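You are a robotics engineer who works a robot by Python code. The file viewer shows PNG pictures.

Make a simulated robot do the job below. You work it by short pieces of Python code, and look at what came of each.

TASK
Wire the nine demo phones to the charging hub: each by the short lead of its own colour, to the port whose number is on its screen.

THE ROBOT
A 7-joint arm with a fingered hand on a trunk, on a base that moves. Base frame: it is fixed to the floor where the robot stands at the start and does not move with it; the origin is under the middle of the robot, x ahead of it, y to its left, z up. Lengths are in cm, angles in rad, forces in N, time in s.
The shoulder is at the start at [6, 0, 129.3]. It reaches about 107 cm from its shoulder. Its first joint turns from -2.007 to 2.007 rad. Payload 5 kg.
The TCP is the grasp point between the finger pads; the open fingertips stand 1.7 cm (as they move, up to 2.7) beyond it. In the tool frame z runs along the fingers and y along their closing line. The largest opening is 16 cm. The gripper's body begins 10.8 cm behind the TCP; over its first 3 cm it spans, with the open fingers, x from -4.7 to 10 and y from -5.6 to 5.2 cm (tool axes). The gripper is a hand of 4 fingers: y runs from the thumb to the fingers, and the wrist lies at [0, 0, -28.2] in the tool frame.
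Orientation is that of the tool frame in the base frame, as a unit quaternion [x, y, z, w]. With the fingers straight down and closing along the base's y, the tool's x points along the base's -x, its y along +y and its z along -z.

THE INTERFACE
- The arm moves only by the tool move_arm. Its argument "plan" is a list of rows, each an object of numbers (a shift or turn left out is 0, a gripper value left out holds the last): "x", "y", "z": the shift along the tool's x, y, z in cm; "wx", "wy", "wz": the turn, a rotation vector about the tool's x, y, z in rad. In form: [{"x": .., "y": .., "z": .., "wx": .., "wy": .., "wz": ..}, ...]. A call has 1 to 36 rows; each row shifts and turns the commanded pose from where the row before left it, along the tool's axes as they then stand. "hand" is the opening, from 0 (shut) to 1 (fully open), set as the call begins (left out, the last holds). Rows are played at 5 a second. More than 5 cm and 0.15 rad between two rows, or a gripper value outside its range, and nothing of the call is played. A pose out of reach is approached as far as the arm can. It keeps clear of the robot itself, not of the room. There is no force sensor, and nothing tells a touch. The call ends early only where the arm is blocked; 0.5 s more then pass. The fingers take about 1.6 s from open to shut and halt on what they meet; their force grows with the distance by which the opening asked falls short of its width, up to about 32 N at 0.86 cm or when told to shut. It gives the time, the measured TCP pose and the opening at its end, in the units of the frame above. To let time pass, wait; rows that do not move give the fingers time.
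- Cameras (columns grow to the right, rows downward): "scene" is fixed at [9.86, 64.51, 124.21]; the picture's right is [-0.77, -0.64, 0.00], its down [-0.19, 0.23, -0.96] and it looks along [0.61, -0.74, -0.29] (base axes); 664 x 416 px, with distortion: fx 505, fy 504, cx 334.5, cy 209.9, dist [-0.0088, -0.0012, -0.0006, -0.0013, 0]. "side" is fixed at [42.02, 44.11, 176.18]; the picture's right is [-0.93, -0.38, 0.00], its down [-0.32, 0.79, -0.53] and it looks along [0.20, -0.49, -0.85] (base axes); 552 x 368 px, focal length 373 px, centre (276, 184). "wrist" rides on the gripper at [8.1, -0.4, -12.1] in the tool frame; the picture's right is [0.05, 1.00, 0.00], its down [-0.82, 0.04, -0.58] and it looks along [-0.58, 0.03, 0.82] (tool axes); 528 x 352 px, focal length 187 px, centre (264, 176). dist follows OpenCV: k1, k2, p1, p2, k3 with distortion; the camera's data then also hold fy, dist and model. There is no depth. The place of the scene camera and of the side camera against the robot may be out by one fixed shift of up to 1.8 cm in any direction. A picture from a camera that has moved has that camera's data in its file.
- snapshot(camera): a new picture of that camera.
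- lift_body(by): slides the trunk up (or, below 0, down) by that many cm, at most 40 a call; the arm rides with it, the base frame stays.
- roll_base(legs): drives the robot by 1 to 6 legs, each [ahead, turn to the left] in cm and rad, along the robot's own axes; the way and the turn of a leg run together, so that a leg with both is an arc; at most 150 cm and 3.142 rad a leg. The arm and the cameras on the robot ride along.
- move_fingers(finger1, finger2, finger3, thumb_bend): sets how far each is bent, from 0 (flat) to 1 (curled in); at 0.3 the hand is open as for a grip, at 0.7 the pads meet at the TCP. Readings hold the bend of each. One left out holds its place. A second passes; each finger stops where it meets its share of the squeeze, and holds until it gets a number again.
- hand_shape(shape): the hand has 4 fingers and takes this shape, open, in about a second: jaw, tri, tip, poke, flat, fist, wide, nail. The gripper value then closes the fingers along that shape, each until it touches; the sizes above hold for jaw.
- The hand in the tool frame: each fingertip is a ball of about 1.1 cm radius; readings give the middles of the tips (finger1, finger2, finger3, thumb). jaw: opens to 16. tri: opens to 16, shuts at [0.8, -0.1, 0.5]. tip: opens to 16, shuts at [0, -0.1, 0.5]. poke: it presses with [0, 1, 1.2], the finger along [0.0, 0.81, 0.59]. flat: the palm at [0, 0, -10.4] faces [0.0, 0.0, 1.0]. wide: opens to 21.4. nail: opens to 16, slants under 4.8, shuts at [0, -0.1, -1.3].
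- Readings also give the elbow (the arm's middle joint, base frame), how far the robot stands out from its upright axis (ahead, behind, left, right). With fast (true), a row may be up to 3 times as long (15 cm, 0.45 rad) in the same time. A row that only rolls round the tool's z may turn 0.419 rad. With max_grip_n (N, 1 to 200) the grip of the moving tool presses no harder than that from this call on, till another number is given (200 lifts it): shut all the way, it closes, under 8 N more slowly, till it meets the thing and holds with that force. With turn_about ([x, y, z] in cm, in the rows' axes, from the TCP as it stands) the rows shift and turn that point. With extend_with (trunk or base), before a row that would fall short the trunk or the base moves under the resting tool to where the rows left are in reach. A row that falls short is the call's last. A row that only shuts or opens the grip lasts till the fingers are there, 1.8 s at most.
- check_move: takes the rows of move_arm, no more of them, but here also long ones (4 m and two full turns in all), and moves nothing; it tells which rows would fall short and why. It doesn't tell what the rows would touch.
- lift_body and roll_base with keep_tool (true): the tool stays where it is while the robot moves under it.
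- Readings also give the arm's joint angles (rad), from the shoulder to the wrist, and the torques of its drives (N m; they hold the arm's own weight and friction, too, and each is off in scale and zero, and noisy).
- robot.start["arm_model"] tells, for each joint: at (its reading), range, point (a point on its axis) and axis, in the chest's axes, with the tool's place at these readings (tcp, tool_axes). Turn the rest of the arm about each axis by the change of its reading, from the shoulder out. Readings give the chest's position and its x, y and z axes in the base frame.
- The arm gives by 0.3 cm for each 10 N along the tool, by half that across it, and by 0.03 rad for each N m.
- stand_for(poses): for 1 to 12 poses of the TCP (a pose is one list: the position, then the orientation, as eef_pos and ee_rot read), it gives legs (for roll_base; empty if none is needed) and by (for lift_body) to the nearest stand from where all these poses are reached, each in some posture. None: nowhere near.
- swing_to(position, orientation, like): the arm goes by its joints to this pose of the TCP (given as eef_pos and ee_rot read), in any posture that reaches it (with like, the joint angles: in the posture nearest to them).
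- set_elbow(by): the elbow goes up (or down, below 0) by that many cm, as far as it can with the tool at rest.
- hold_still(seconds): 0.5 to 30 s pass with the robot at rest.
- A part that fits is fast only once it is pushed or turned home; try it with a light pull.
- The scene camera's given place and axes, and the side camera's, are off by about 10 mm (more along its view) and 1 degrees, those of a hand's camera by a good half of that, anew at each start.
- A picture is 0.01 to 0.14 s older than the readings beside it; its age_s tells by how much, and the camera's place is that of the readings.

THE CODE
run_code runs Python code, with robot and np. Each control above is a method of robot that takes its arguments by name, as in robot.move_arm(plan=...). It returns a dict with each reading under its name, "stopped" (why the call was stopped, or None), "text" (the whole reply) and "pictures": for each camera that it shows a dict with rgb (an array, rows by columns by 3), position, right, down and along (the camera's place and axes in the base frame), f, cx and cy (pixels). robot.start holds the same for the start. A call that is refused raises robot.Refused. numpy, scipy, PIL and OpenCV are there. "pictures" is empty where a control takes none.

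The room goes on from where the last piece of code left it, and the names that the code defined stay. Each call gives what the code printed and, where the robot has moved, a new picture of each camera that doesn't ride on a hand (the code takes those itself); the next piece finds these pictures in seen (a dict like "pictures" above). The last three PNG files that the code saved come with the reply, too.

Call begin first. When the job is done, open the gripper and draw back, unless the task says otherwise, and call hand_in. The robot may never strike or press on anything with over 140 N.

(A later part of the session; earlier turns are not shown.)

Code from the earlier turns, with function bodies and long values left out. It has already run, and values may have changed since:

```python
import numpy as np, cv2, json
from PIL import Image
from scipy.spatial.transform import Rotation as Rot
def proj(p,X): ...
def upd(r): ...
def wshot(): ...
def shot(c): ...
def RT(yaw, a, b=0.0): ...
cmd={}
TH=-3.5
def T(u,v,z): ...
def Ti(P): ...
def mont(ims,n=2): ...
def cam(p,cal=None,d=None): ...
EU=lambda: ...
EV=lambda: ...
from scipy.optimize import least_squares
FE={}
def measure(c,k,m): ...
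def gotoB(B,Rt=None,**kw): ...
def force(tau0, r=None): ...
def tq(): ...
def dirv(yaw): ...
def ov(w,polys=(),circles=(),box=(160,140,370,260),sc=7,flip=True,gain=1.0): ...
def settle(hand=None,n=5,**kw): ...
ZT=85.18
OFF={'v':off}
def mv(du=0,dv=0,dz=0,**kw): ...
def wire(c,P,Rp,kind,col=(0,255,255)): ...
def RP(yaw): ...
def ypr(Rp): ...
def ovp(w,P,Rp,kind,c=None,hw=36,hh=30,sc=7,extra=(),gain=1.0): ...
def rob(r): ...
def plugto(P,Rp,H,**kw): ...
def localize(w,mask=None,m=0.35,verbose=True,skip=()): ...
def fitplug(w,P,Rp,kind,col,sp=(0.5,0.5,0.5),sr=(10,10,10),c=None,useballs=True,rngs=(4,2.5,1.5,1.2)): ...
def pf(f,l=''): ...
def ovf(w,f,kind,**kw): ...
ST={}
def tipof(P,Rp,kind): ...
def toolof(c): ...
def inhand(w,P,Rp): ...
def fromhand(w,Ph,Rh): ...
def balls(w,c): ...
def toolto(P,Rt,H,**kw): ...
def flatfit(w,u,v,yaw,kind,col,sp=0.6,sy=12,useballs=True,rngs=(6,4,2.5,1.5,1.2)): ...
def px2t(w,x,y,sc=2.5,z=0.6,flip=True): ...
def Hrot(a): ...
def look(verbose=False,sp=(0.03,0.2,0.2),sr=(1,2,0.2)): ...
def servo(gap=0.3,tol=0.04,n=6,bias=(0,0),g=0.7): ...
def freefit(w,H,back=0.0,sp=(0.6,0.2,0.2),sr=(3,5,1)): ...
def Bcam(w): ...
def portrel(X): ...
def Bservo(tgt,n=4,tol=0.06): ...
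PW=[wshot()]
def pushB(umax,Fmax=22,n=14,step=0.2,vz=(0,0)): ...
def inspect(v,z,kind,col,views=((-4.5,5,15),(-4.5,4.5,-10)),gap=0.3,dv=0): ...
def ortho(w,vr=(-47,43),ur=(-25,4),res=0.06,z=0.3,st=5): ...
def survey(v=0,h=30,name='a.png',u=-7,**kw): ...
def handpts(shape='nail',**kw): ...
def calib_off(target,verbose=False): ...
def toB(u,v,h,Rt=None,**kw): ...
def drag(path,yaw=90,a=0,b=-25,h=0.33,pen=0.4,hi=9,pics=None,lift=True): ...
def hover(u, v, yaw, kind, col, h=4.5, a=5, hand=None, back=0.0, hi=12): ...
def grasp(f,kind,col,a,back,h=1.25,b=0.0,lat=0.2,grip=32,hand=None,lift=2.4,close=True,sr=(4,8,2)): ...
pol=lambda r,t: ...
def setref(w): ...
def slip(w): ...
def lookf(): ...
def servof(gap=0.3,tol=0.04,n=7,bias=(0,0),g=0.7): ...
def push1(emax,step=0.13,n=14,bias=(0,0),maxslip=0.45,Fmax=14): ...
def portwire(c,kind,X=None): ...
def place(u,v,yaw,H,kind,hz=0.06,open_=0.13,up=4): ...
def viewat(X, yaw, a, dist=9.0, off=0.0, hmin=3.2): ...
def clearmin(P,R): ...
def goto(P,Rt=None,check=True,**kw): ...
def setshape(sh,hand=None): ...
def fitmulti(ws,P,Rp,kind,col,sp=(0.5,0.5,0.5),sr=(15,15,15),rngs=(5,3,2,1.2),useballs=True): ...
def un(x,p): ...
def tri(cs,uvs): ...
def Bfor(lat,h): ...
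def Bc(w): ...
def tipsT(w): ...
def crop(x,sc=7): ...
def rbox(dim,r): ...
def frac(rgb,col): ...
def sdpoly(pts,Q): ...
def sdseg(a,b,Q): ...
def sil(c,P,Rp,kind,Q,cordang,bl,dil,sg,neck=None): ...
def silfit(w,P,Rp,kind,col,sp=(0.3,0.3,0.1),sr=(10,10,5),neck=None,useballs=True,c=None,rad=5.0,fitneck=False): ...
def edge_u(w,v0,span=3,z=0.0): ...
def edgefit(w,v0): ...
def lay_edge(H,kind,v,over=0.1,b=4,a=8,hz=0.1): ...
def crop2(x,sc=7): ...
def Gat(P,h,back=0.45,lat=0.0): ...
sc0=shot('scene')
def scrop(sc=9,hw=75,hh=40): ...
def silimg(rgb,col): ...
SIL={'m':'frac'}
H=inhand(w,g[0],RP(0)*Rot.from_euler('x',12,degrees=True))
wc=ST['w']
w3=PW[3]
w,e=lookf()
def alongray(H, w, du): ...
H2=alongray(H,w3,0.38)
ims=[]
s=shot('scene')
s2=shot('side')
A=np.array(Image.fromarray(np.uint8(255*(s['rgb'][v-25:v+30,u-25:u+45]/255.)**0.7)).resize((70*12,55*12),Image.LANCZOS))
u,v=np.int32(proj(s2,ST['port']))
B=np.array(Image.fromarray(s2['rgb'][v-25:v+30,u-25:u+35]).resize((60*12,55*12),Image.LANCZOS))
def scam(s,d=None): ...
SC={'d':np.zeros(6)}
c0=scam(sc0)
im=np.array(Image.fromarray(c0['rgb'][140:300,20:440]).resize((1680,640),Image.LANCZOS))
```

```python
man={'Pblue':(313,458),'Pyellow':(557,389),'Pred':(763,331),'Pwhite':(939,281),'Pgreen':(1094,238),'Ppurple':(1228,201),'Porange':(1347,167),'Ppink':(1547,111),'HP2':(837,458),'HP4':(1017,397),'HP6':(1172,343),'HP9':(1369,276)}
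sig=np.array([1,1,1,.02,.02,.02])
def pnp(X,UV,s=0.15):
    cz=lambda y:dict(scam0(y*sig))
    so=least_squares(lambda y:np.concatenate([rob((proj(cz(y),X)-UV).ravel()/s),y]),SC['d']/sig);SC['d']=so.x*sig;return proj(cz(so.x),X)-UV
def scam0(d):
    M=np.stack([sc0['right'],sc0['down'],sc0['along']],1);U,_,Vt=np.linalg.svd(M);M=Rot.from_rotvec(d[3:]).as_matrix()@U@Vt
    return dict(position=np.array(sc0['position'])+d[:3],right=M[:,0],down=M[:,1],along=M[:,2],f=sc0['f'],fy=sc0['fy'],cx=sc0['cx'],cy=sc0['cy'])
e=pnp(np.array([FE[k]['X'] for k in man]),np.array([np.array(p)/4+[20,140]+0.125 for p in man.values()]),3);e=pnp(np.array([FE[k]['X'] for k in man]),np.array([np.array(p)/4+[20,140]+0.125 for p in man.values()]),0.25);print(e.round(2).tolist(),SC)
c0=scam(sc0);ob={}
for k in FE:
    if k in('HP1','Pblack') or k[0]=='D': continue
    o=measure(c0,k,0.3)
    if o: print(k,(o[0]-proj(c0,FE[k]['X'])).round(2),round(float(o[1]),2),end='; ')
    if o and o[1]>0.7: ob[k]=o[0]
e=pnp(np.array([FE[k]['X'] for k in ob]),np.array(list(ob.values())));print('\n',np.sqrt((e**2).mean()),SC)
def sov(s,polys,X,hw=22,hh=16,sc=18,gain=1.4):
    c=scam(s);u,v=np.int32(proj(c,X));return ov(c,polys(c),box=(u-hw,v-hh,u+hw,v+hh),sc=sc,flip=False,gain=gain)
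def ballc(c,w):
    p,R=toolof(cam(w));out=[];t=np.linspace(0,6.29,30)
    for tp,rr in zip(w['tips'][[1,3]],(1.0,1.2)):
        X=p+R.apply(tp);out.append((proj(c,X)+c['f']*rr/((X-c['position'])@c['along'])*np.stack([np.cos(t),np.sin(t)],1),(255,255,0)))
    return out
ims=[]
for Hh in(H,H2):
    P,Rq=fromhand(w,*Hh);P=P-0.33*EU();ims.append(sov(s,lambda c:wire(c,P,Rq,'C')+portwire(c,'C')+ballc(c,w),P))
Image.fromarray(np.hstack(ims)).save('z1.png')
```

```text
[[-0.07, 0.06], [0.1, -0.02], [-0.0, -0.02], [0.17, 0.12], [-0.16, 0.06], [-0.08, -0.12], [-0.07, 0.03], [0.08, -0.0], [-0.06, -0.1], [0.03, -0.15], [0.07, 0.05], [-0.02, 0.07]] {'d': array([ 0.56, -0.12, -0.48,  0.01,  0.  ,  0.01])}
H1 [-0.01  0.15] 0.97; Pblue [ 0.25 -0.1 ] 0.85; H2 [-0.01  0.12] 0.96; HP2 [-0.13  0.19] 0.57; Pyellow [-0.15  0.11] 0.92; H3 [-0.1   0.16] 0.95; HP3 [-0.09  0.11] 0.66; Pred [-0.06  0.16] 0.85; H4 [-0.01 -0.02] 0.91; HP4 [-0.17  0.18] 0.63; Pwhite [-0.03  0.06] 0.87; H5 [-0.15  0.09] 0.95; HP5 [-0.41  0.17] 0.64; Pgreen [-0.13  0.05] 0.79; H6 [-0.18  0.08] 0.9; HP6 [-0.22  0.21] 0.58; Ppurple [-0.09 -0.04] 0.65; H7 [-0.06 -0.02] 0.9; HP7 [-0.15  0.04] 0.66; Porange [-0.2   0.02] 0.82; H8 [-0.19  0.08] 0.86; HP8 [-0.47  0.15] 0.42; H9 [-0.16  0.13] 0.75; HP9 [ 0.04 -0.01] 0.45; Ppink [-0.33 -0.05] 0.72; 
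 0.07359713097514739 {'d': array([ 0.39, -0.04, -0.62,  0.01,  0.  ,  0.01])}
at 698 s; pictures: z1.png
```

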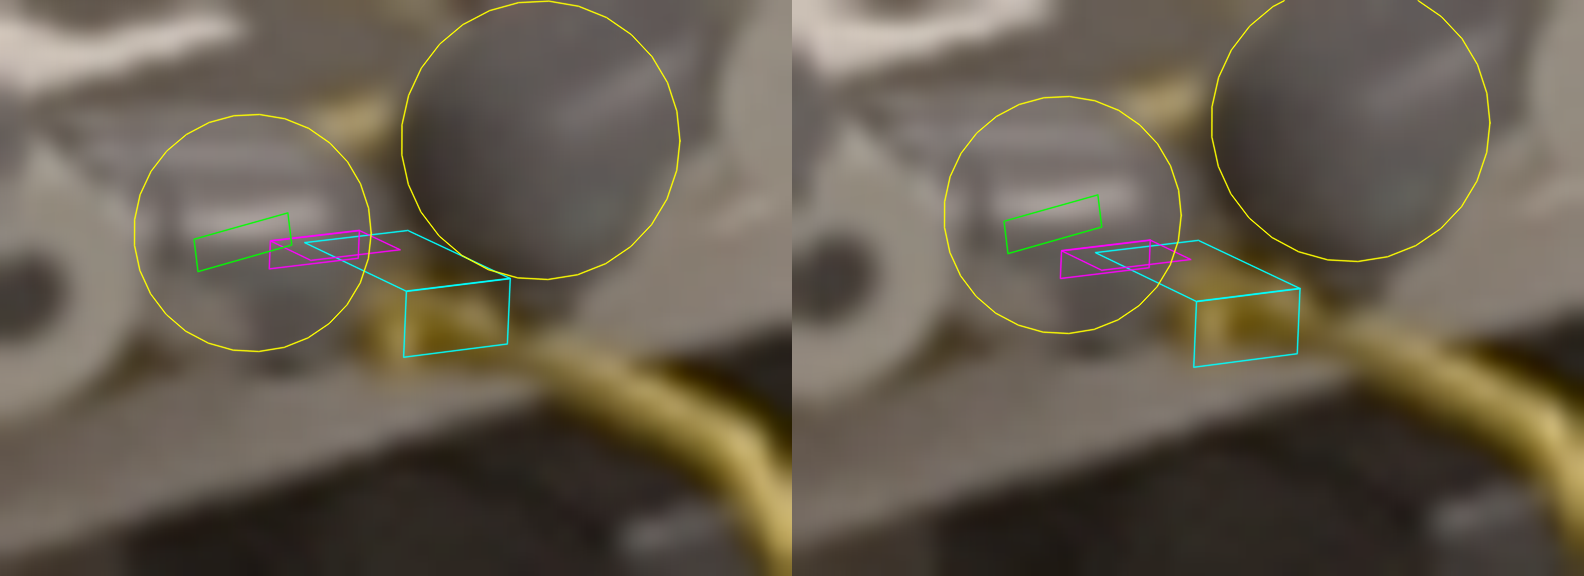

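```python
P,Rq=fromhand(w,*H);H4=inhand(w,P-0.33*EU()+0.045*EV(),RP(0)*Rot.from_euler('x',5,degrees=True));H4=alongray(H4,w,0.1);ST['H']=H4;setref(w)
def probe(v,z,start=-0.6,emax=0.15,Fmax=4.5,step=0.1,back=True,tol=0.035,verbose=False):
    for i in range(8):
        w,e=lookf();d=np.array([start,v,z])-e
        if (abs(d[0])<0.12 and np.abs(d[1:]).max()<tol): break
        k=1 if np.abs(d[1:]).max()>0.2 else 0.8
        mv(d[0] if abs(d[0])>0.08 else 0,k*d[1],k*d[2],step=1.0,pad=1)
    s0=slip(w)[1];t0=tq();log=[];e0=e.copy();tot=0
    for i in range(14):
        c=np.clip(0.5*(np.array([v,z])-e[1:]),-0.05,0.05)
        mv(step,*c);tot+=step;w,e=lookf();F=force(t0);sl=(slip(w)[1]-s0)/ST['pxcm'];lag=tot-(e[0]-e0[0]);log.append((e[0],e[1],e[2],F[0],lag,sl))
        if (F[0]>Fmax and lag>0.1) or lag>0.3 or sl>0.04 or e[0]>emax: break
    log=np.array(log)
    print('probe v %.2f z %.2f ->'%(v,z),'e',log[-1,:3].round(2),'u:',log[:,0].round(2).tolist(),'F:',log[:,3].round(1).tolist(),'lag %.2f slip %.2f'%tuple(log[-1,4:]))
    ST['wc']=w
    if back: mv(start-e[0]-lag-0.1,0,0,pad=1)
    return log
mv(-0.2,0,0)
ims=[]
for v,z in((1.6,0.1),(0,0.0),(0,0.15),(0,0.3)):
    probe(v,z);c=cam(ST['wc']);ims.append(ov(ST['wc'],portwire(c,'C'),box=(246,140,286,196),sc=9,gain=1.3))
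Image.fromarray(mont(ims,4)).save('z1.png')
```

```text
probe v 1.60 z 0.10 -> e [-0.21  1.56  0.1 ] u: [-0.59, -0.52, -0.45, -0.29, -0.23, -0.22, -0.21] F: [0.7, 1.2, 0.1, 0.1, 1.7, 2.6, 5.4] lag 0.23 slip 0.00
probe v 0.00 z 0.00 -> e [-0.21  0.02  0.01] u: [-0.55, -0.45, -0.26, -0.22, -0.21] F: [-0.7, -0.0, -0.5, 3.2, 7.1] lag 0.14 slip 0.00
probe v 0.00 z 0.15 -> e [-0.2  -0.05  0.15] u: [-0.55, -0.5, -0.34, -0.27, -0.21, -0.2] F: [2.2, -1.2, -0.1, 0.6, 2.8, 4.8] lag 0.19 slip -0.00
probe v 0.00 z 0.30 -> e [-0.28  0.    0.32] u: [-0.59, -0.42, -0.32, -0.28] F: [0.7, -0.4, 0.2, 1.6] lag 0.07 slip 0.05
at 720 s; pictures: scene, side, z1.png
```

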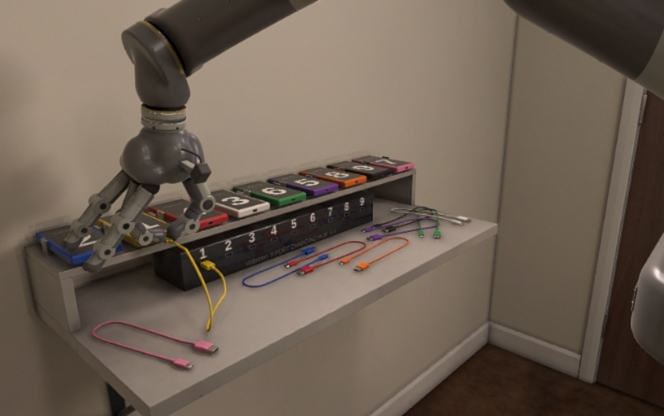

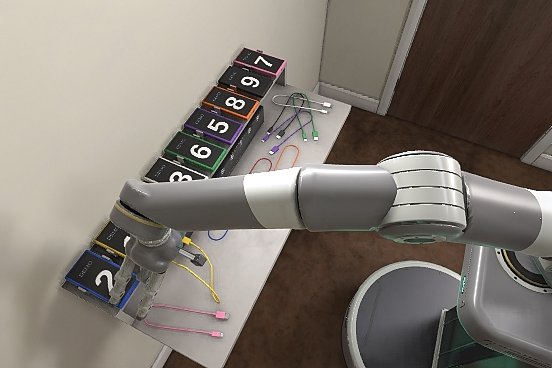

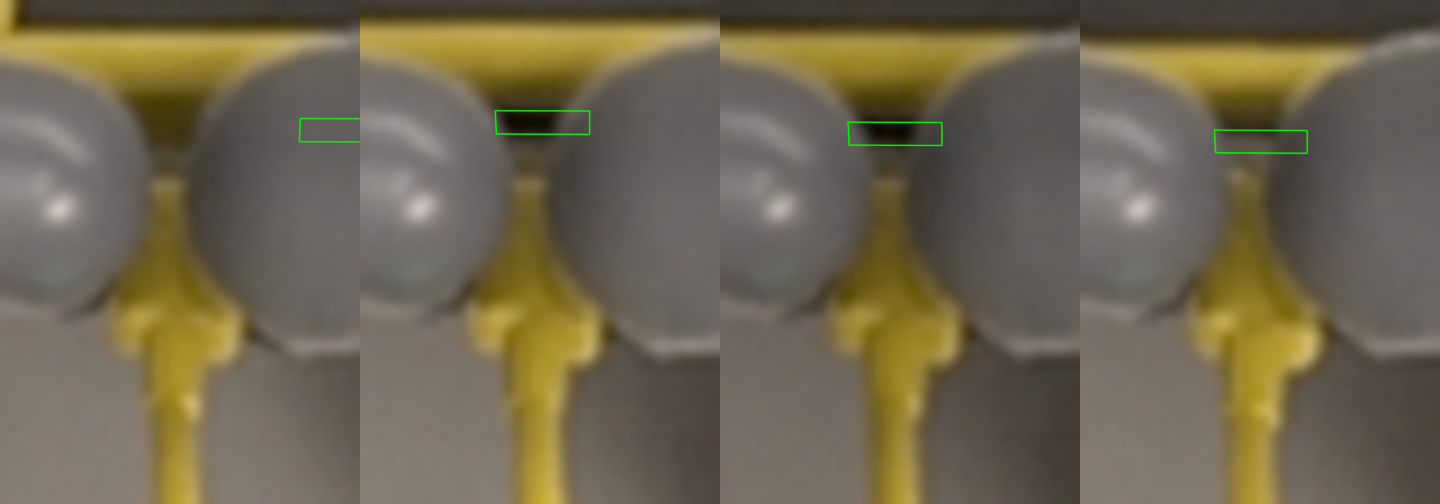

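```python
w,e=lookf();print(e,slip(w));im0=ov(w,box=(246,140,286,196),sc=6,gain=1.3)
servof(gap=0.5,bias=(0,0.3));setref(ST['w'])
push1(0.5,step=0.1,n=12,bias=(0,0.3),maxslip=0.25)
Image.fromarray(mont([im0]+[ov(x,portwire(cam(x),'C'),box=(246,140,286,196),sc=6,gain=1.3) for x in PW],7)).save('a.png')
```

```text
[-0.68 -0.06  0.27] [ 0.02 -0.57  0.97]
servo 1 [-0.523, 0.013, 0.283] ypr [-0.06 -0.08  4.96] nloc 7 slip px [ 0.13 -0.56  0.97]
0 e [-0.53  0.01  0.31] slip px [ 0.09 -0.04  1.  ] cm 0.00 -> depth -0.54 F [ 2.54  0.89 -0.97] 7
1 e [-0.46 -0.    0.33] slip px [ 0.07 -0.02  1.  ] cm 0.00 -> depth -0.46 F [ 0.59  0.14 -0.14] 7
2 e [-0.35 -0.03  0.31] slip px [ 0.06 -0.05  1.  ] cm 0.00 -> depth -0.35 F [-0.75 -0.6   0.78] 8
3 e [-0.26 -0.04  0.33] slip px [ 0.12 -0.06  1.  ] cm 0.01 -> depth -0.26 F [1.08 0.17 1.09] 7
4 e [-0.19 -0.02  0.33] slip px [ 0.15 -0.06  0.99] cm 0.01 -> depth -0.19 F [5.48 1.03 0.18] 7
5 e [-0.18 -0.01  0.32] slip px [ 0.09 -0.06  1.  ] cm 0.01 -> depth -0.18 F [ 8.93  1.95 -0.12] 7
6 e [-0.03  0.02  0.32] slip px [ 0.17 -1.07  0.99] cm 0.10 -> depth -0.13 F [ 8.08  0.74 -1.36] 7
7 e [0.12 0.02 0.29] slip px [ 0.24 -2.07  0.97] cm 0.19 -> depth -0.07 F [ 4.99 -0.68 -0.3 ] 7
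8 e [0.16 0.03 0.28] slip px [ 0.51 -3.1   0.96] cm 0.28 -> depth -0.12 F [ 6.42  0.4  -1.  ] 7
at 725 s; pictures: scene, side, a.png
```

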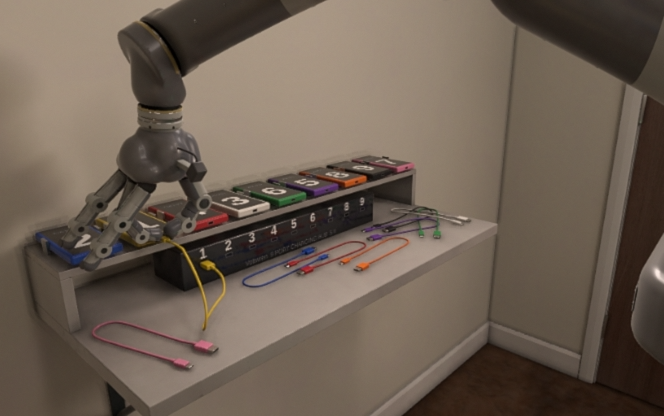

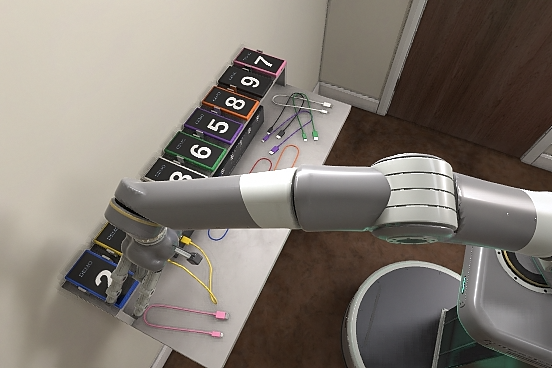

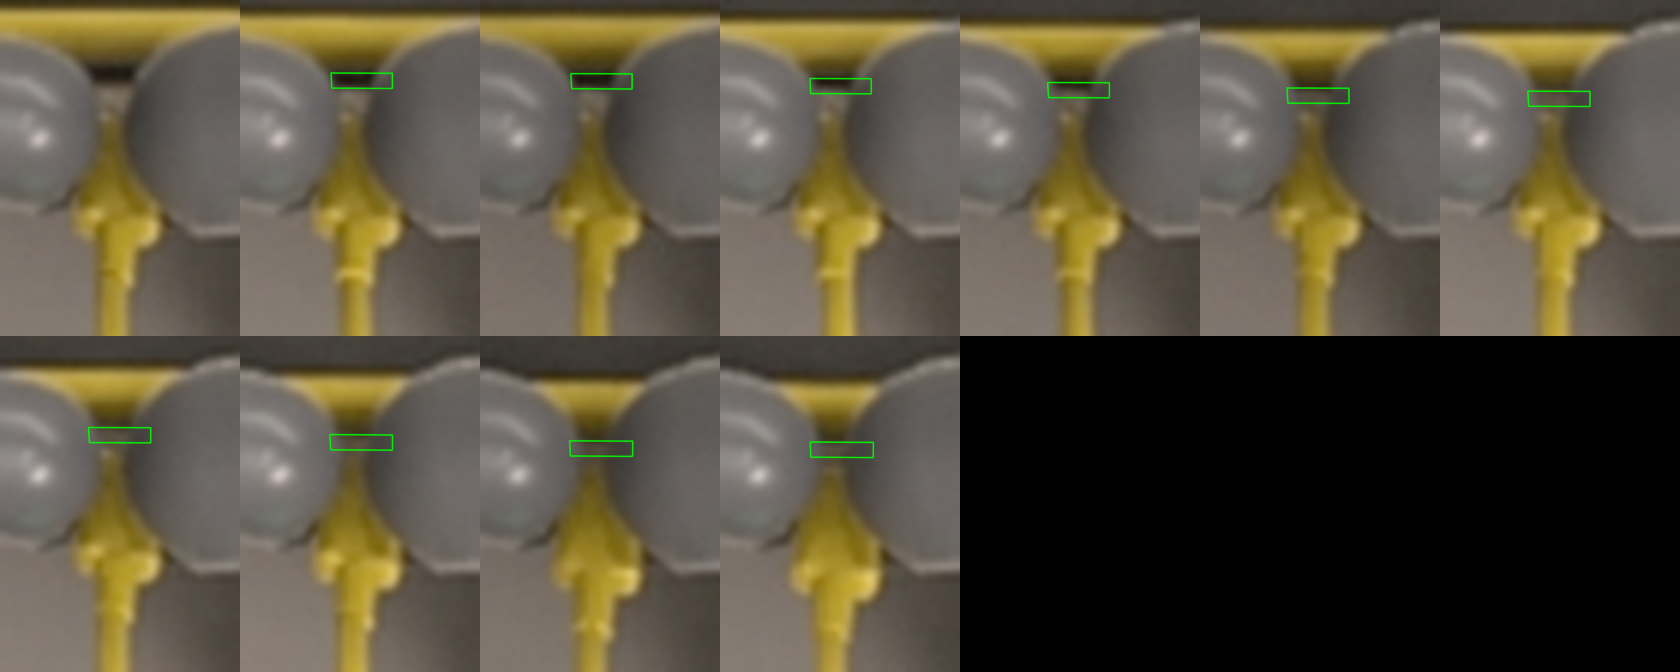

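```python
mv(-1.5,0,0,step=0.5,pad=1);w,e=lookf()
P,Rq=fromhand(w,*H4);H=inhand(w,P-0.33*EU(),Rq)
toB(-8,25,11,step=2);toB(-14.5,23,5,RT(TH+50,8,1),step=1.5,rstep=0.08,pad=1);calib_off(None)
Rt=RT(TH+50,8,1)
toolto(T(-15.8,23,ZT+0.29+1.2),Rt,H,step=1,pad=1);calib_off(None)
toolto(T(-15.8,23,ZT+0.29+0.1),Rt,H,step=0.5,pad=1);settle(0.1,max_grip_n=32);mv(dz=3.5,step=1,pad=1);w=calib_off(None);print(localize(w))
Image.fromarray(w['rgb'][::-1,::-1]).resize((1056,704),Image.LANCZOS).save('a.png')
```

```text
loc ['H1', 'HP2'] rms 0.04 d [-0.02 -0.16  0.15] [-0.05 -0.06 -0.06]
2
at 735 s; pictures: scene, side, a.png
```

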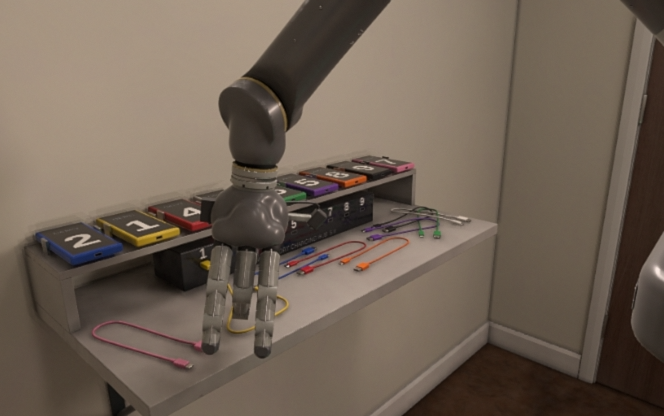

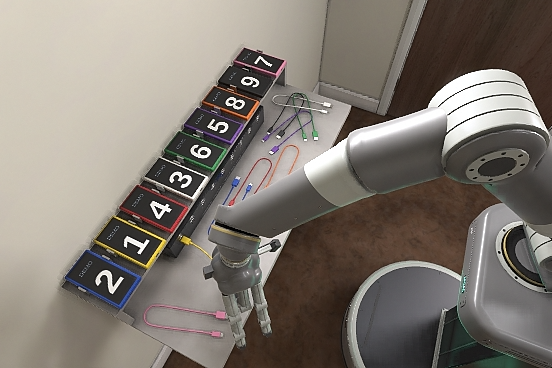

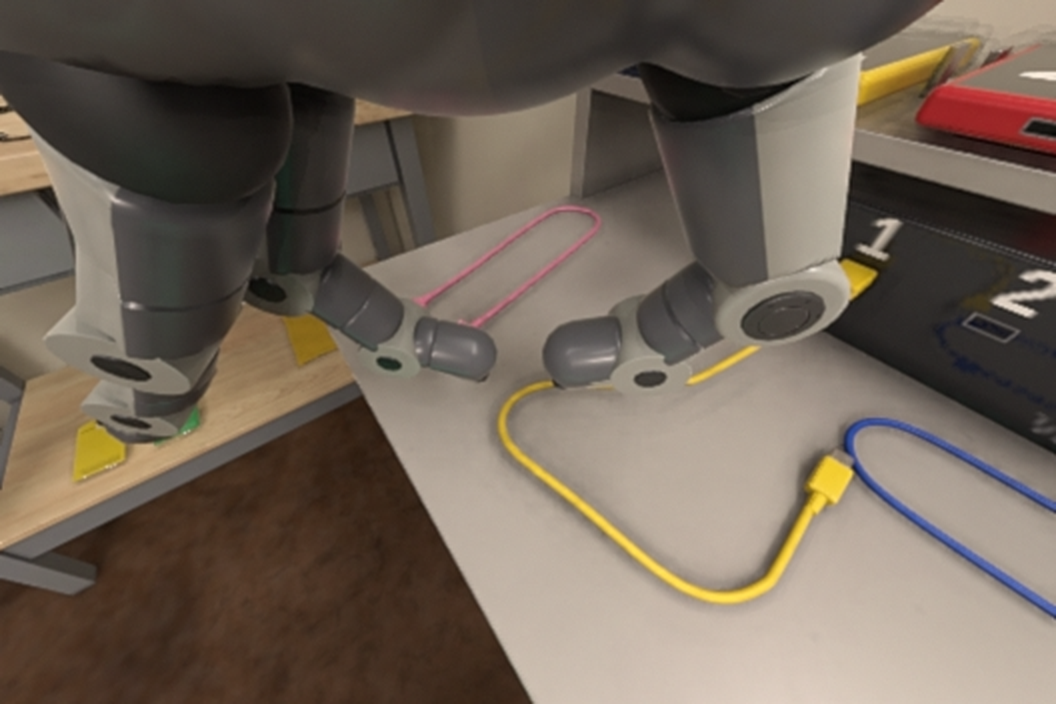

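```python
P,yw=None,None
pr=px2t(w,815,502,sc=2,z=0.4);pfw=px2t(w,843,462,sc=2,z=0.5);print(pr,pfw)
m=(np.array(pr)+np.array(pfw))[:2]/2;yw=np.degrees(np.arctan2(pfw[1]-pr[1],pfw[0]-pr[0]));print(m,yw)
f=flatfit(w,m[0],m[1],yw,'C','yellow');pf(f);wside=w
w,f=hover(*Ti(f[0])[:2],ypr(f[1])[0],'C','yellow',h=4.5,a=5,back=-0.7,hi=7)
fs=fitmulti([wside,w],f[0],f[1],'C','yellow',sp=(0.3,0.3,0.2),sr=(8,10,5));pf(fs[1])
Image.fromarray(np.hstack([ov(w,box=(205,110,325,215),sc=4),ovf(wside,fs[0],'C'),ovf(w,fs[1],'C')])).save('a.png')
```

```text
[-9.18 13.47 85.58] [-6.72 13.6  85.68]
[-7.95 13.54] 3.049911106818722
 [-7.74 13.51 85.47] [ 6.52  0.   -0.  ] rms 0.18 n 46 dx [ 0.21 -0.04 -0.   -0.   -0.    3.47]
hover [-7.77 13.74 85.47] [ 9.39  0.   -0.  ] rms 0.08 n 38 dx [-0.    0.    0.   -0.   -0.    0.07]
 [-8.09 13.61 86.  ] [  5.35 -12.33  -4.71] rms 0.61 n 40 dx [-0.33 -0.07  0.53 -4.26 12.49 -3.52]
at 738 s; pictures: scene, side, a.png
```

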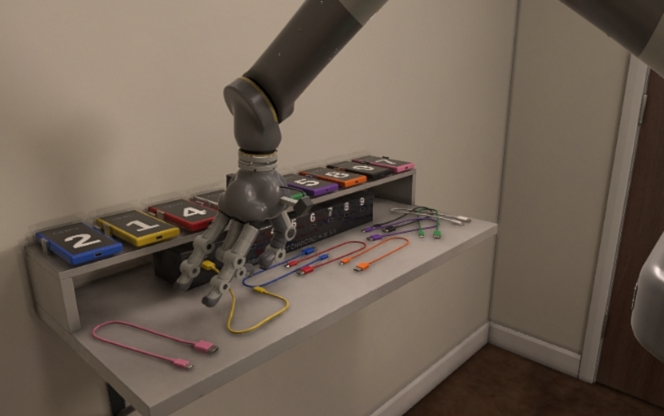

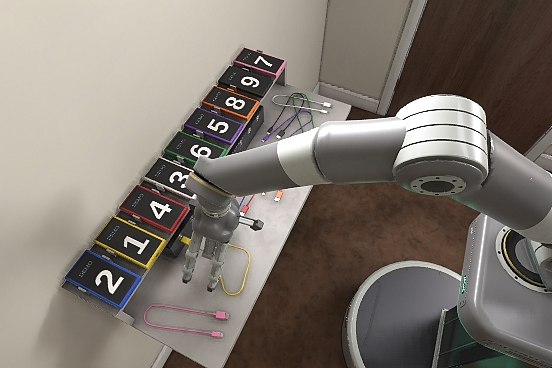

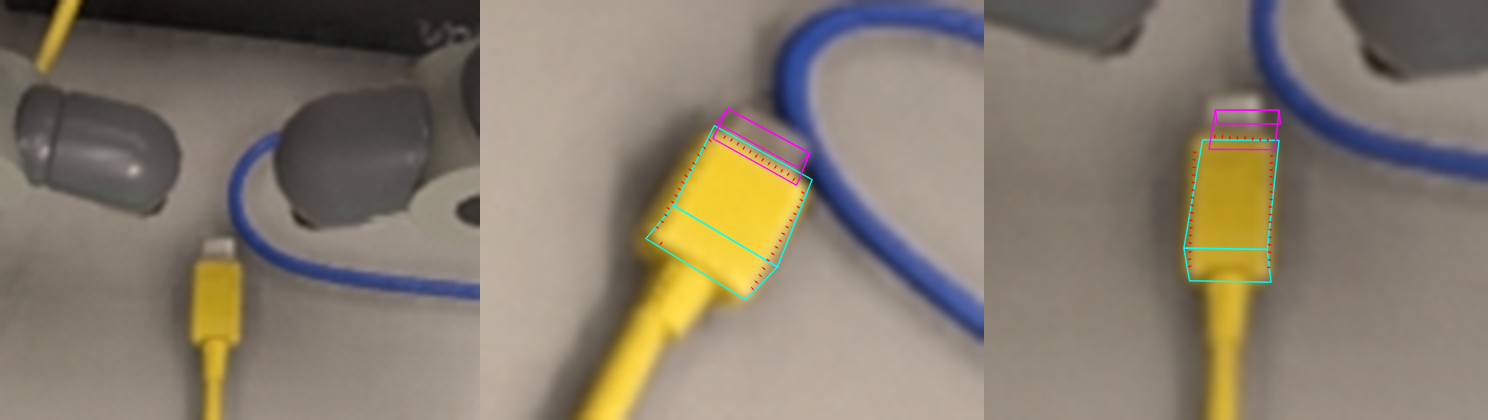

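```python
def nailpick(f,kind,col,a,back,h,b=0.0,lat=0.1,grip=3,hand=0.08,final=14,lift=2.0):
    Pp,Rp=f[0],f[1];yaw=ypr(Rp)[0];Rg=RT(TH+yaw,a,b)
    def Gat(P,hh):
        G=P-back*dirv(yaw)+lat*dirv(yaw+90);G[2]=ZT+hh;return G
    if hand is not None: settle(hand,max_grip_n=32)
    gotoB(Gat(Pp,3.4)-OFF['v'],Rg,step=1.5,pad=1);calib_off(None)
    gotoB(Gat(Pp,h+0.7)-OFF['v'],Rg,step=0.7,pad=1);w=calib_off(None)
    spx=0.08 if a>30 else 0.3
    g=fitplug(w,Pp,Rp,kind,col,sp=(spx,0.3,0.1 if a>30 else 0.02),sr=(0.1,0.1,0.5),rngs=(4,2.5,1.5));pf(g,'near')
    G=Gat(g[0],h);t0=tq();gotoB(G-OFF['v'],Rg,step=0.35,pad=1)
    for i in range(3):
        w0=wshot();k=localize(w0,verbose=False);d=G-Bc(w0);print('  B err',(Ti(G)-Ti(Bc(w0))).round(2),k)
        if k<3 or (abs(d[2])<0.05 and np.abs(d).max()<0.15): break
        goto(cmd['P']+0.8*d,pad=1)
    r=settle(0.0,max_grip_n=grip,n=8);w1=wshot();k=localize(w1,verbose=False);print('  closed',r['fingertips'][1],r['fingertips'][3],force(t0),tipsT(w1),k)
    mv(dz=lift,step=0.7,pad=1);w2=wshot();ws=[w0,w1,w2]
    for g_ in ([8,final] if final>8 else [final]):
        r=settle(0.0,max_grip_n=g_)
    x=wshot();localize(x,verbose=False);ws.append(x);print('  held',r['fingertips'])
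    Image.fromarray(mont([ov(x,box=(244,134,292,190),sc=9,gain=1.2) for x in ws],4)).save('a.png')
    return ws,g
im=np.hstack([ovf(w,f,'C',hh=32),cv2.resize(sov(shot('scene'),lambda c:wire(c,*f[:2],'C'),f[0],sc=14),(616,448))]);Image.fromarray(im).save('b.png')
ws,g=nailpick(f,'C','yellow',14,0.7,1.5)
```

```text
near [-7.82 13.73 85.47] [ 9.34  0.   -0.  ] rms 0.25 n 39 dx [-0.05 -0.    0.   -0.   -0.   -0.06]
  B err [ 0.02 -0.08 -0.04] 5
  closed [0.0, 1.18, -1.17] [0.01, -1.55, -1.34] [ 0.79 -1.62 -4.08] [[-13.2, 25.16, 0.71], [-8.66, 15.09, 1.65], [-7.19, 25.32, 1.7], [-8.27, 12.39, 1.79]] 5
  held [[3.03, 9.65, 0.44], [-0.01, 1.1, -1.05], [-3.0, 9.46, 0.36], [0.01, -1.55, -1.34]]
at 752 s; pictures: scene, side, b.png, a.png
```

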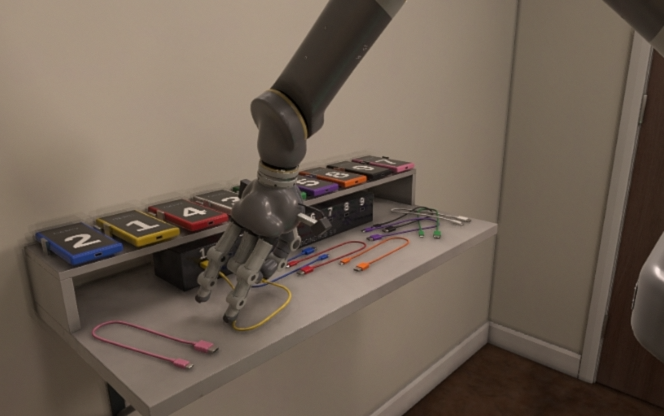

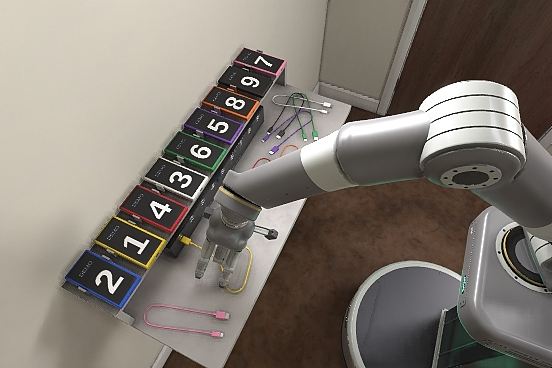

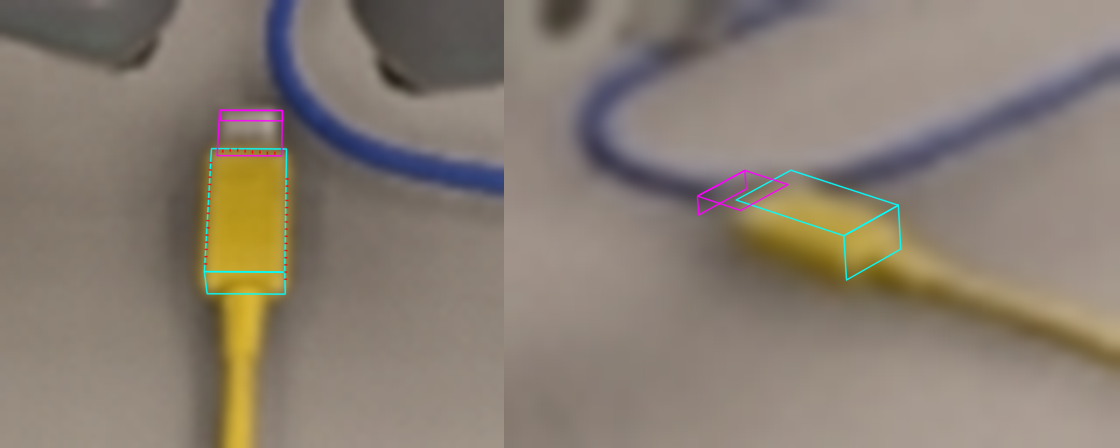

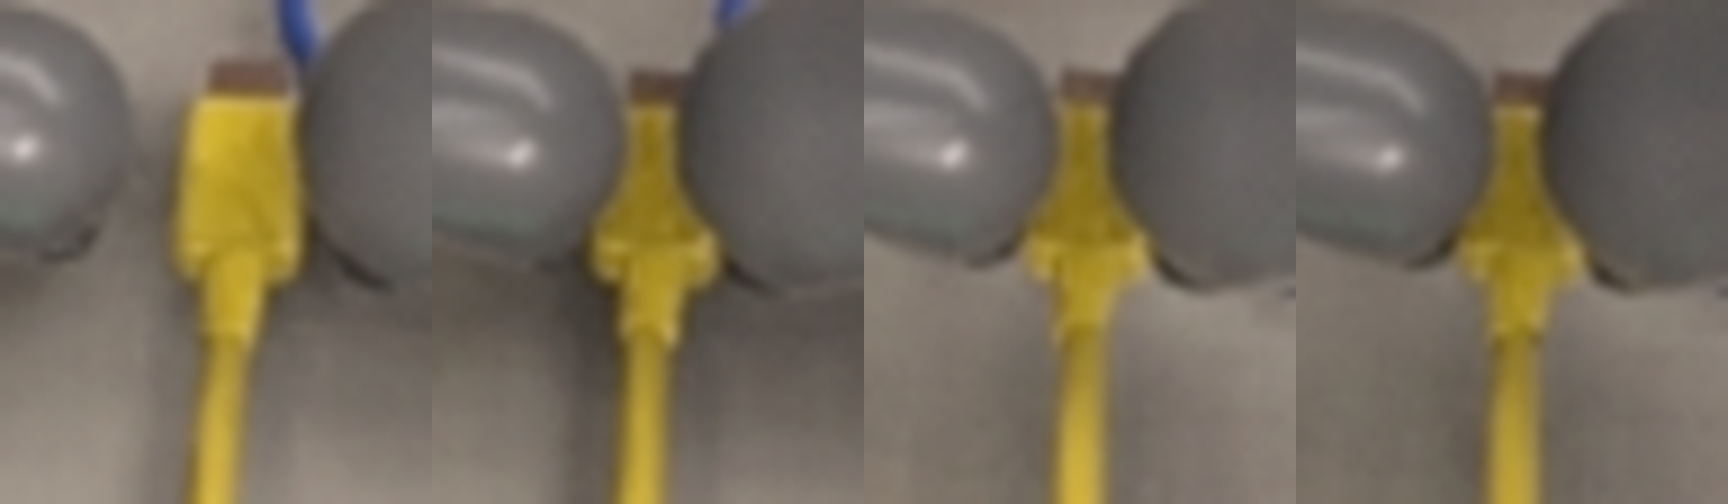

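```python
def flatten():
    for i in range(5):
        r=upd(robot.move_fingers(finger1=0.0,finger3=0.0))
        if r['fingertips'][2][1]>12.3 and r['fingertips'][0][1]>11.7: break
    print('  idle',r['fingertips'][0],r['fingertips'][2])
w1=ws[1];P0=g[0].copy();P0[2]=ZT+0.29-0.08;P0=P0+0.08*dirv(9)
SIL['m']='gam';g1=silfit(w1,P0,g[1],'C','yellow',sp=(0.2,0.3,0.01),sr=(0.2,0.2,4));pf(g1)
H=inhand(w1,*g1[:2]);print(H[0]);flatten();x=wshot();localize(x,verbose=False)
g2=silfit(x,*fromhand(x,*H),'C','yellow',sp=(0.05,0.2,0.01),sr=(0.2,0.2,3));pf(g2);H=inhand(x,*g2[:2]);ST['H']=H
Rt=RP(0)*H[1].inv();print('tool',(RT(TH,0).inv()*Rt).as_rotvec(degrees=True))
toB(-9,19,11.8,Rt,step=2,rstep=0.1);plugto(ST['port']-(1.56+1.5)*EU(),RP(0),H,step=2,pad=1);w=calib_off(None);w,e=lookf();setref(w);print(e)
P,Rq=ST['f'][:2]
Image.fromarray(np.hstack([ovp(w1,*g1[:2],'C',hw=22,hh=28,sc=10,gain=1.3),ovp(w,P,Rq,'C',hw=22,hh=28,sc=10,gain=1.3),sov(shot('scene'),lambda c:wire(c,P,Rq,'C')+ballc(c,w),P,hh=14,hw=16,sc=20)])).save('z1.png')
```

```text
[-7.61 14.01 85.39] [10.08  0.1  -0.  ] rms 0.061 n 895 dx [ 0.17  0.24  0.    0.   -0.1   0.74]
[-0.49 -0.07  0.42]
  idle [2.99, 12.77, -1.76] [-2.97, 11.59, -0.65]
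 [-7.75 13.96 87.22] [ 9.64  0.46 -0.84] rms 0.071 n 883 dx [-0.01 -0.03  0.   -0.01 -0.08 -0.43]
tool [ -0.55 -14.01   0.5 ]
[-1.84 -0.07 -0.01]
at 760 s; pictures: scene, side, z1.png
```

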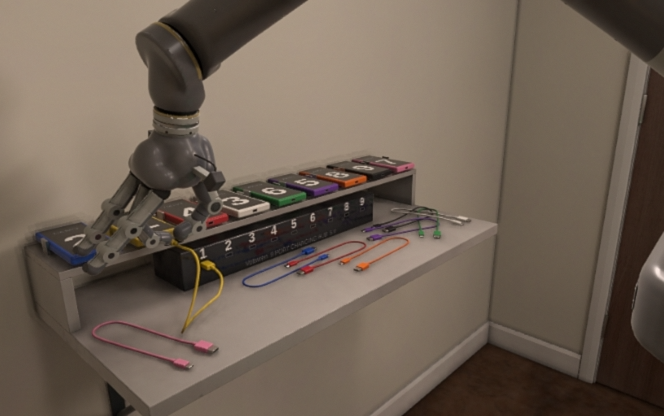

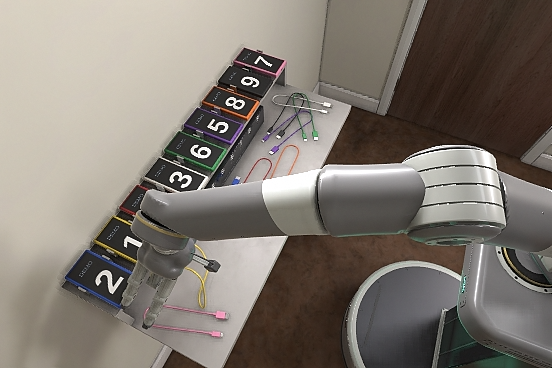

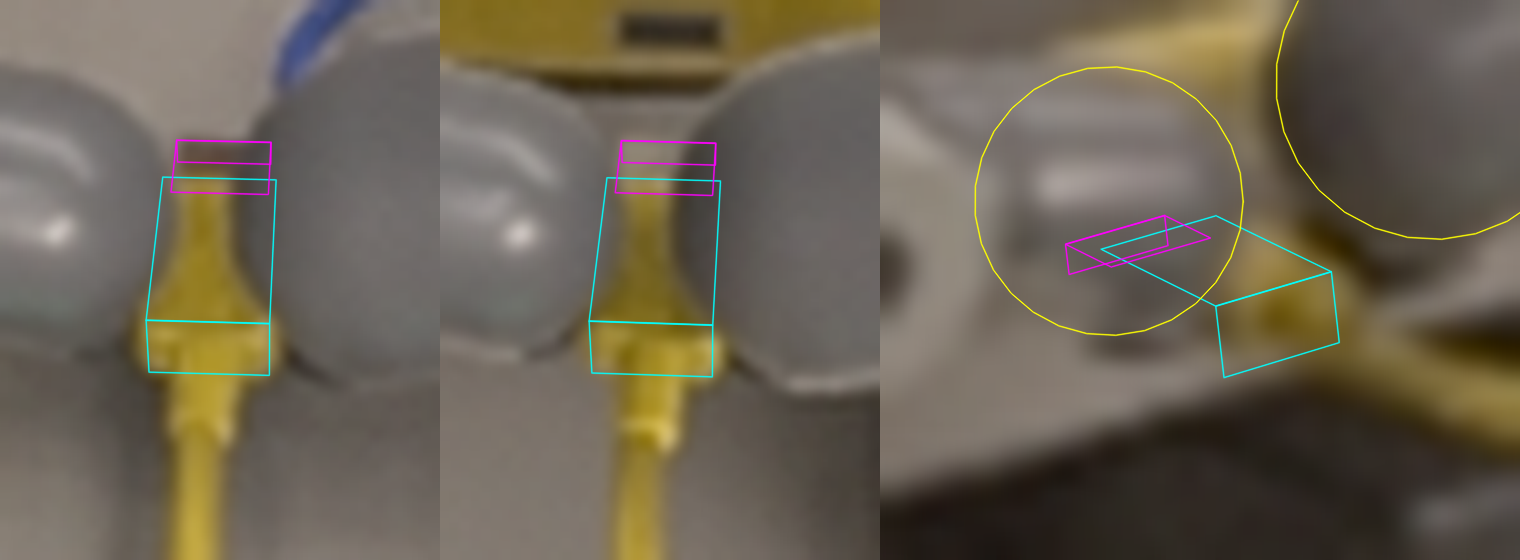

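```python
for i in range(6):
    r=upd(robot.move_fingers(finger3=0.0));print(r['fingertips'][2],r['bend'])
    if r['fingertips'][2][1]>12.3: break
    r=upd(robot.hold_still(seconds=1.0))
w,e=lookf();print(slip(w));H=alongray(H,w,-0.24);ST['H']=H;print(H[0]);setref(w)
print(tipsT(w))
log=probe(1.6,0.1,start=-0.65)
Image.fromarray(ov(ST['wc'],wire(cam(ST['wc']),*fromhand(ST['wc'],*H),'C'),box=(240,130,290,196),sc=9,gain=1.3)).save('z1.png')
```

```text
[-3.04, 12.3, -1.34] [0.0, 0.74, 0.03, 0.6]
[-3.03, 12.51, -1.52] [0.0, 0.74, 0.0, 0.6]
[ 0.08 -0.02  1.  ]
[-0.29 -0.12  0.17]
[[-5.94, 38.56, 11.9], [-2.96, 26.86, 11.87], [-0.05, 38.24, 13.17], [-3.08, 24.21, 12.12]]
probe v 1.60 z 0.10 -> e [-0.11  1.66  0.1 ] u: [-0.54, -0.38, -0.37, -0.18, -0.1, -0.11, -0.11] F: [1.2, 1.2, 2.5, 2.1, 1.3, 6.3, 4.6] lag 0.12 slip -0.00
at 770 s; pictures: scene, side, z1.png
```

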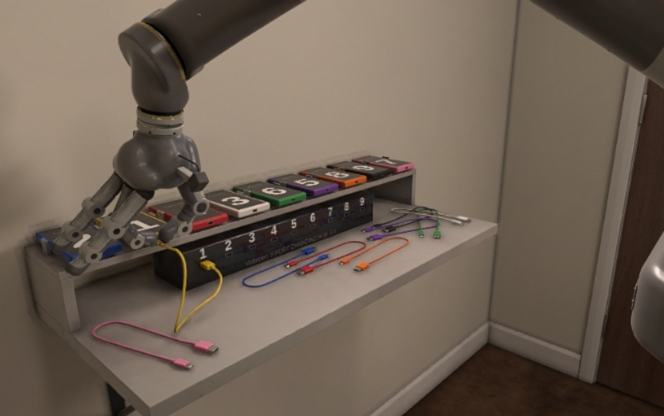

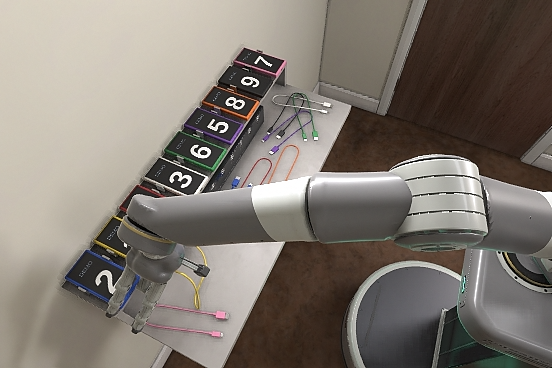

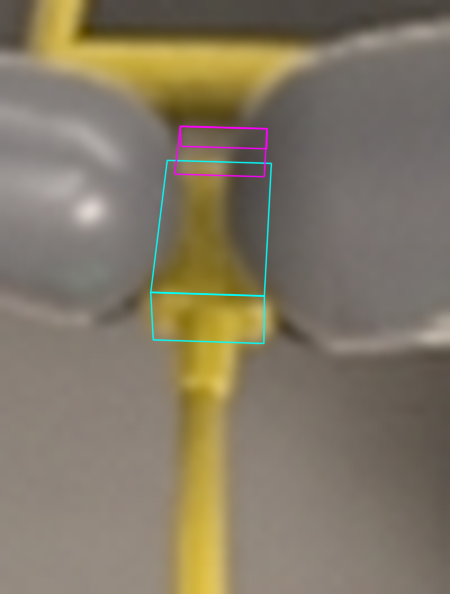

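```python
ims=[]
for v,z in((0,0.08),(0,0.0),(0,0.17)):
    log=probe(v,z,start=-0.5,emax=0.1,tol=0.025,back=False);c=cam(ST['wc']);ims.append(ov(ST['wc'],portwire(c,'C'),box=(246,140,286,196),sc=9,gain=1.3))
    if log[-1,0]>0.02: break
    mv(-0.4-log[-1,4],0,0,pad=1)
Image.fromarray(mont(ims,3)).save('z1.png')
```

```text
probe v 0.00 z 0.08 -> e [-0.09  0.06  0.07] u: [-0.33, -0.28, -0.24, -0.15, -0.14, -0.11, -0.09] F: [-0.6, -0.1, 0.5, -0.6, 1.2, 3.2, 5.5] lag 0.31 slip 0.01
probe v 0.00 z 0.00 -> e [ 0.08 -0.02 -0.04] u: [-0.5, -0.44, -0.3, -0.24, -0.05, 0.03, 0.03, 0.08] F: [1.1, 2.3, 1.0, 0.9, -0.4, -0.3, 4.4, 7.1] lag 0.19 slip 0.01
at 784 s; pictures: scene, side, z1.png
```

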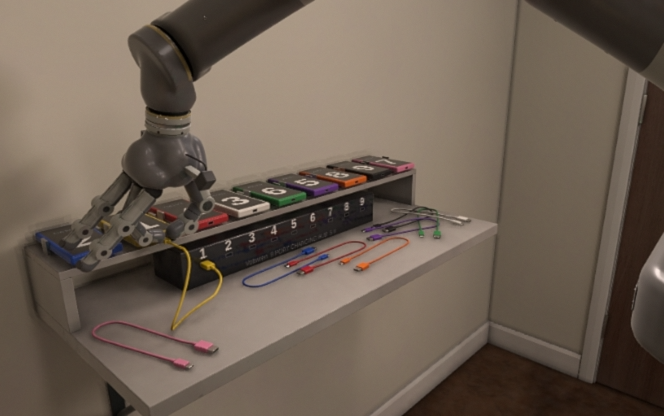

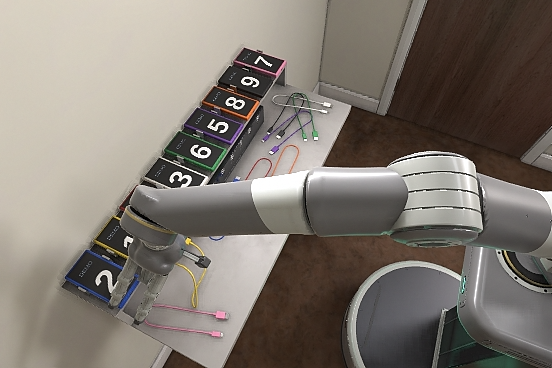

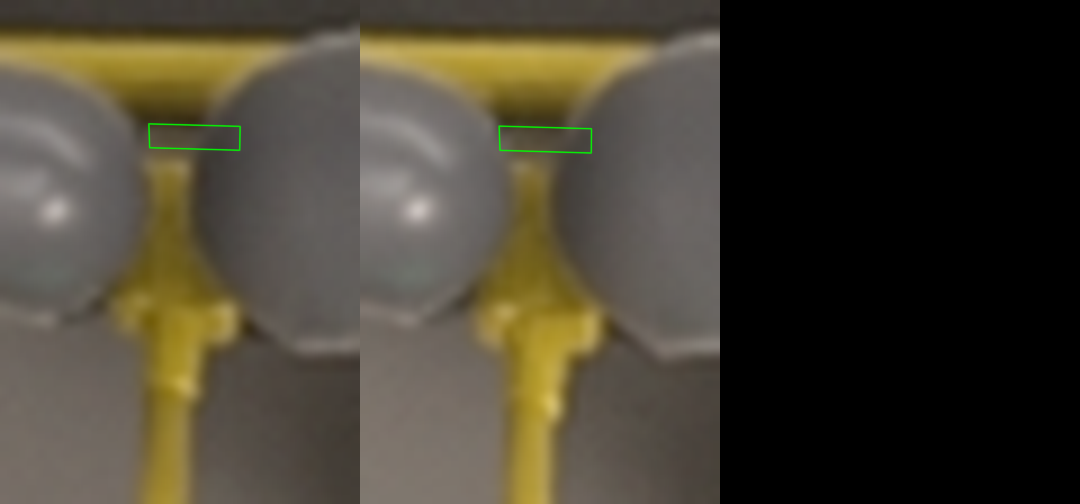

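```python
print(slip(ST['w']));t00=tq()
push1(0.55,step=0.09,n=9,bias=(-0.02,-0.03),maxslip=0.3)
Image.fromarray(mont([ov(x,portwire(cam(x),'C'),box=(246,136,286,192),sc=6,gain=1.3) for x in PW],7)).save('a.png')
```

```text
[-0.62 -0.99  0.97]
0 e [ 0.09 -0.01 -0.04] slip px [-0.59 -0.95  0.97] cm 0.10 -> depth -0.00 F [ 1.    0.46 -0.65] 9
1 e [ 0.35 -0.   -0.02] slip px [-0.54 -2.76  0.93] cm 0.28 -> depth 0.07 F [-1.11  0.23 -1.88] 9
2 e [ 0.52 -0.02 -0.  ] slip px [-0.74 -4.48  0.9 ] cm 0.45 -> depth 0.06 F [-2.36 -0.49 -1.49] 9
at 785 s; pictures: scene, side, a.png
```

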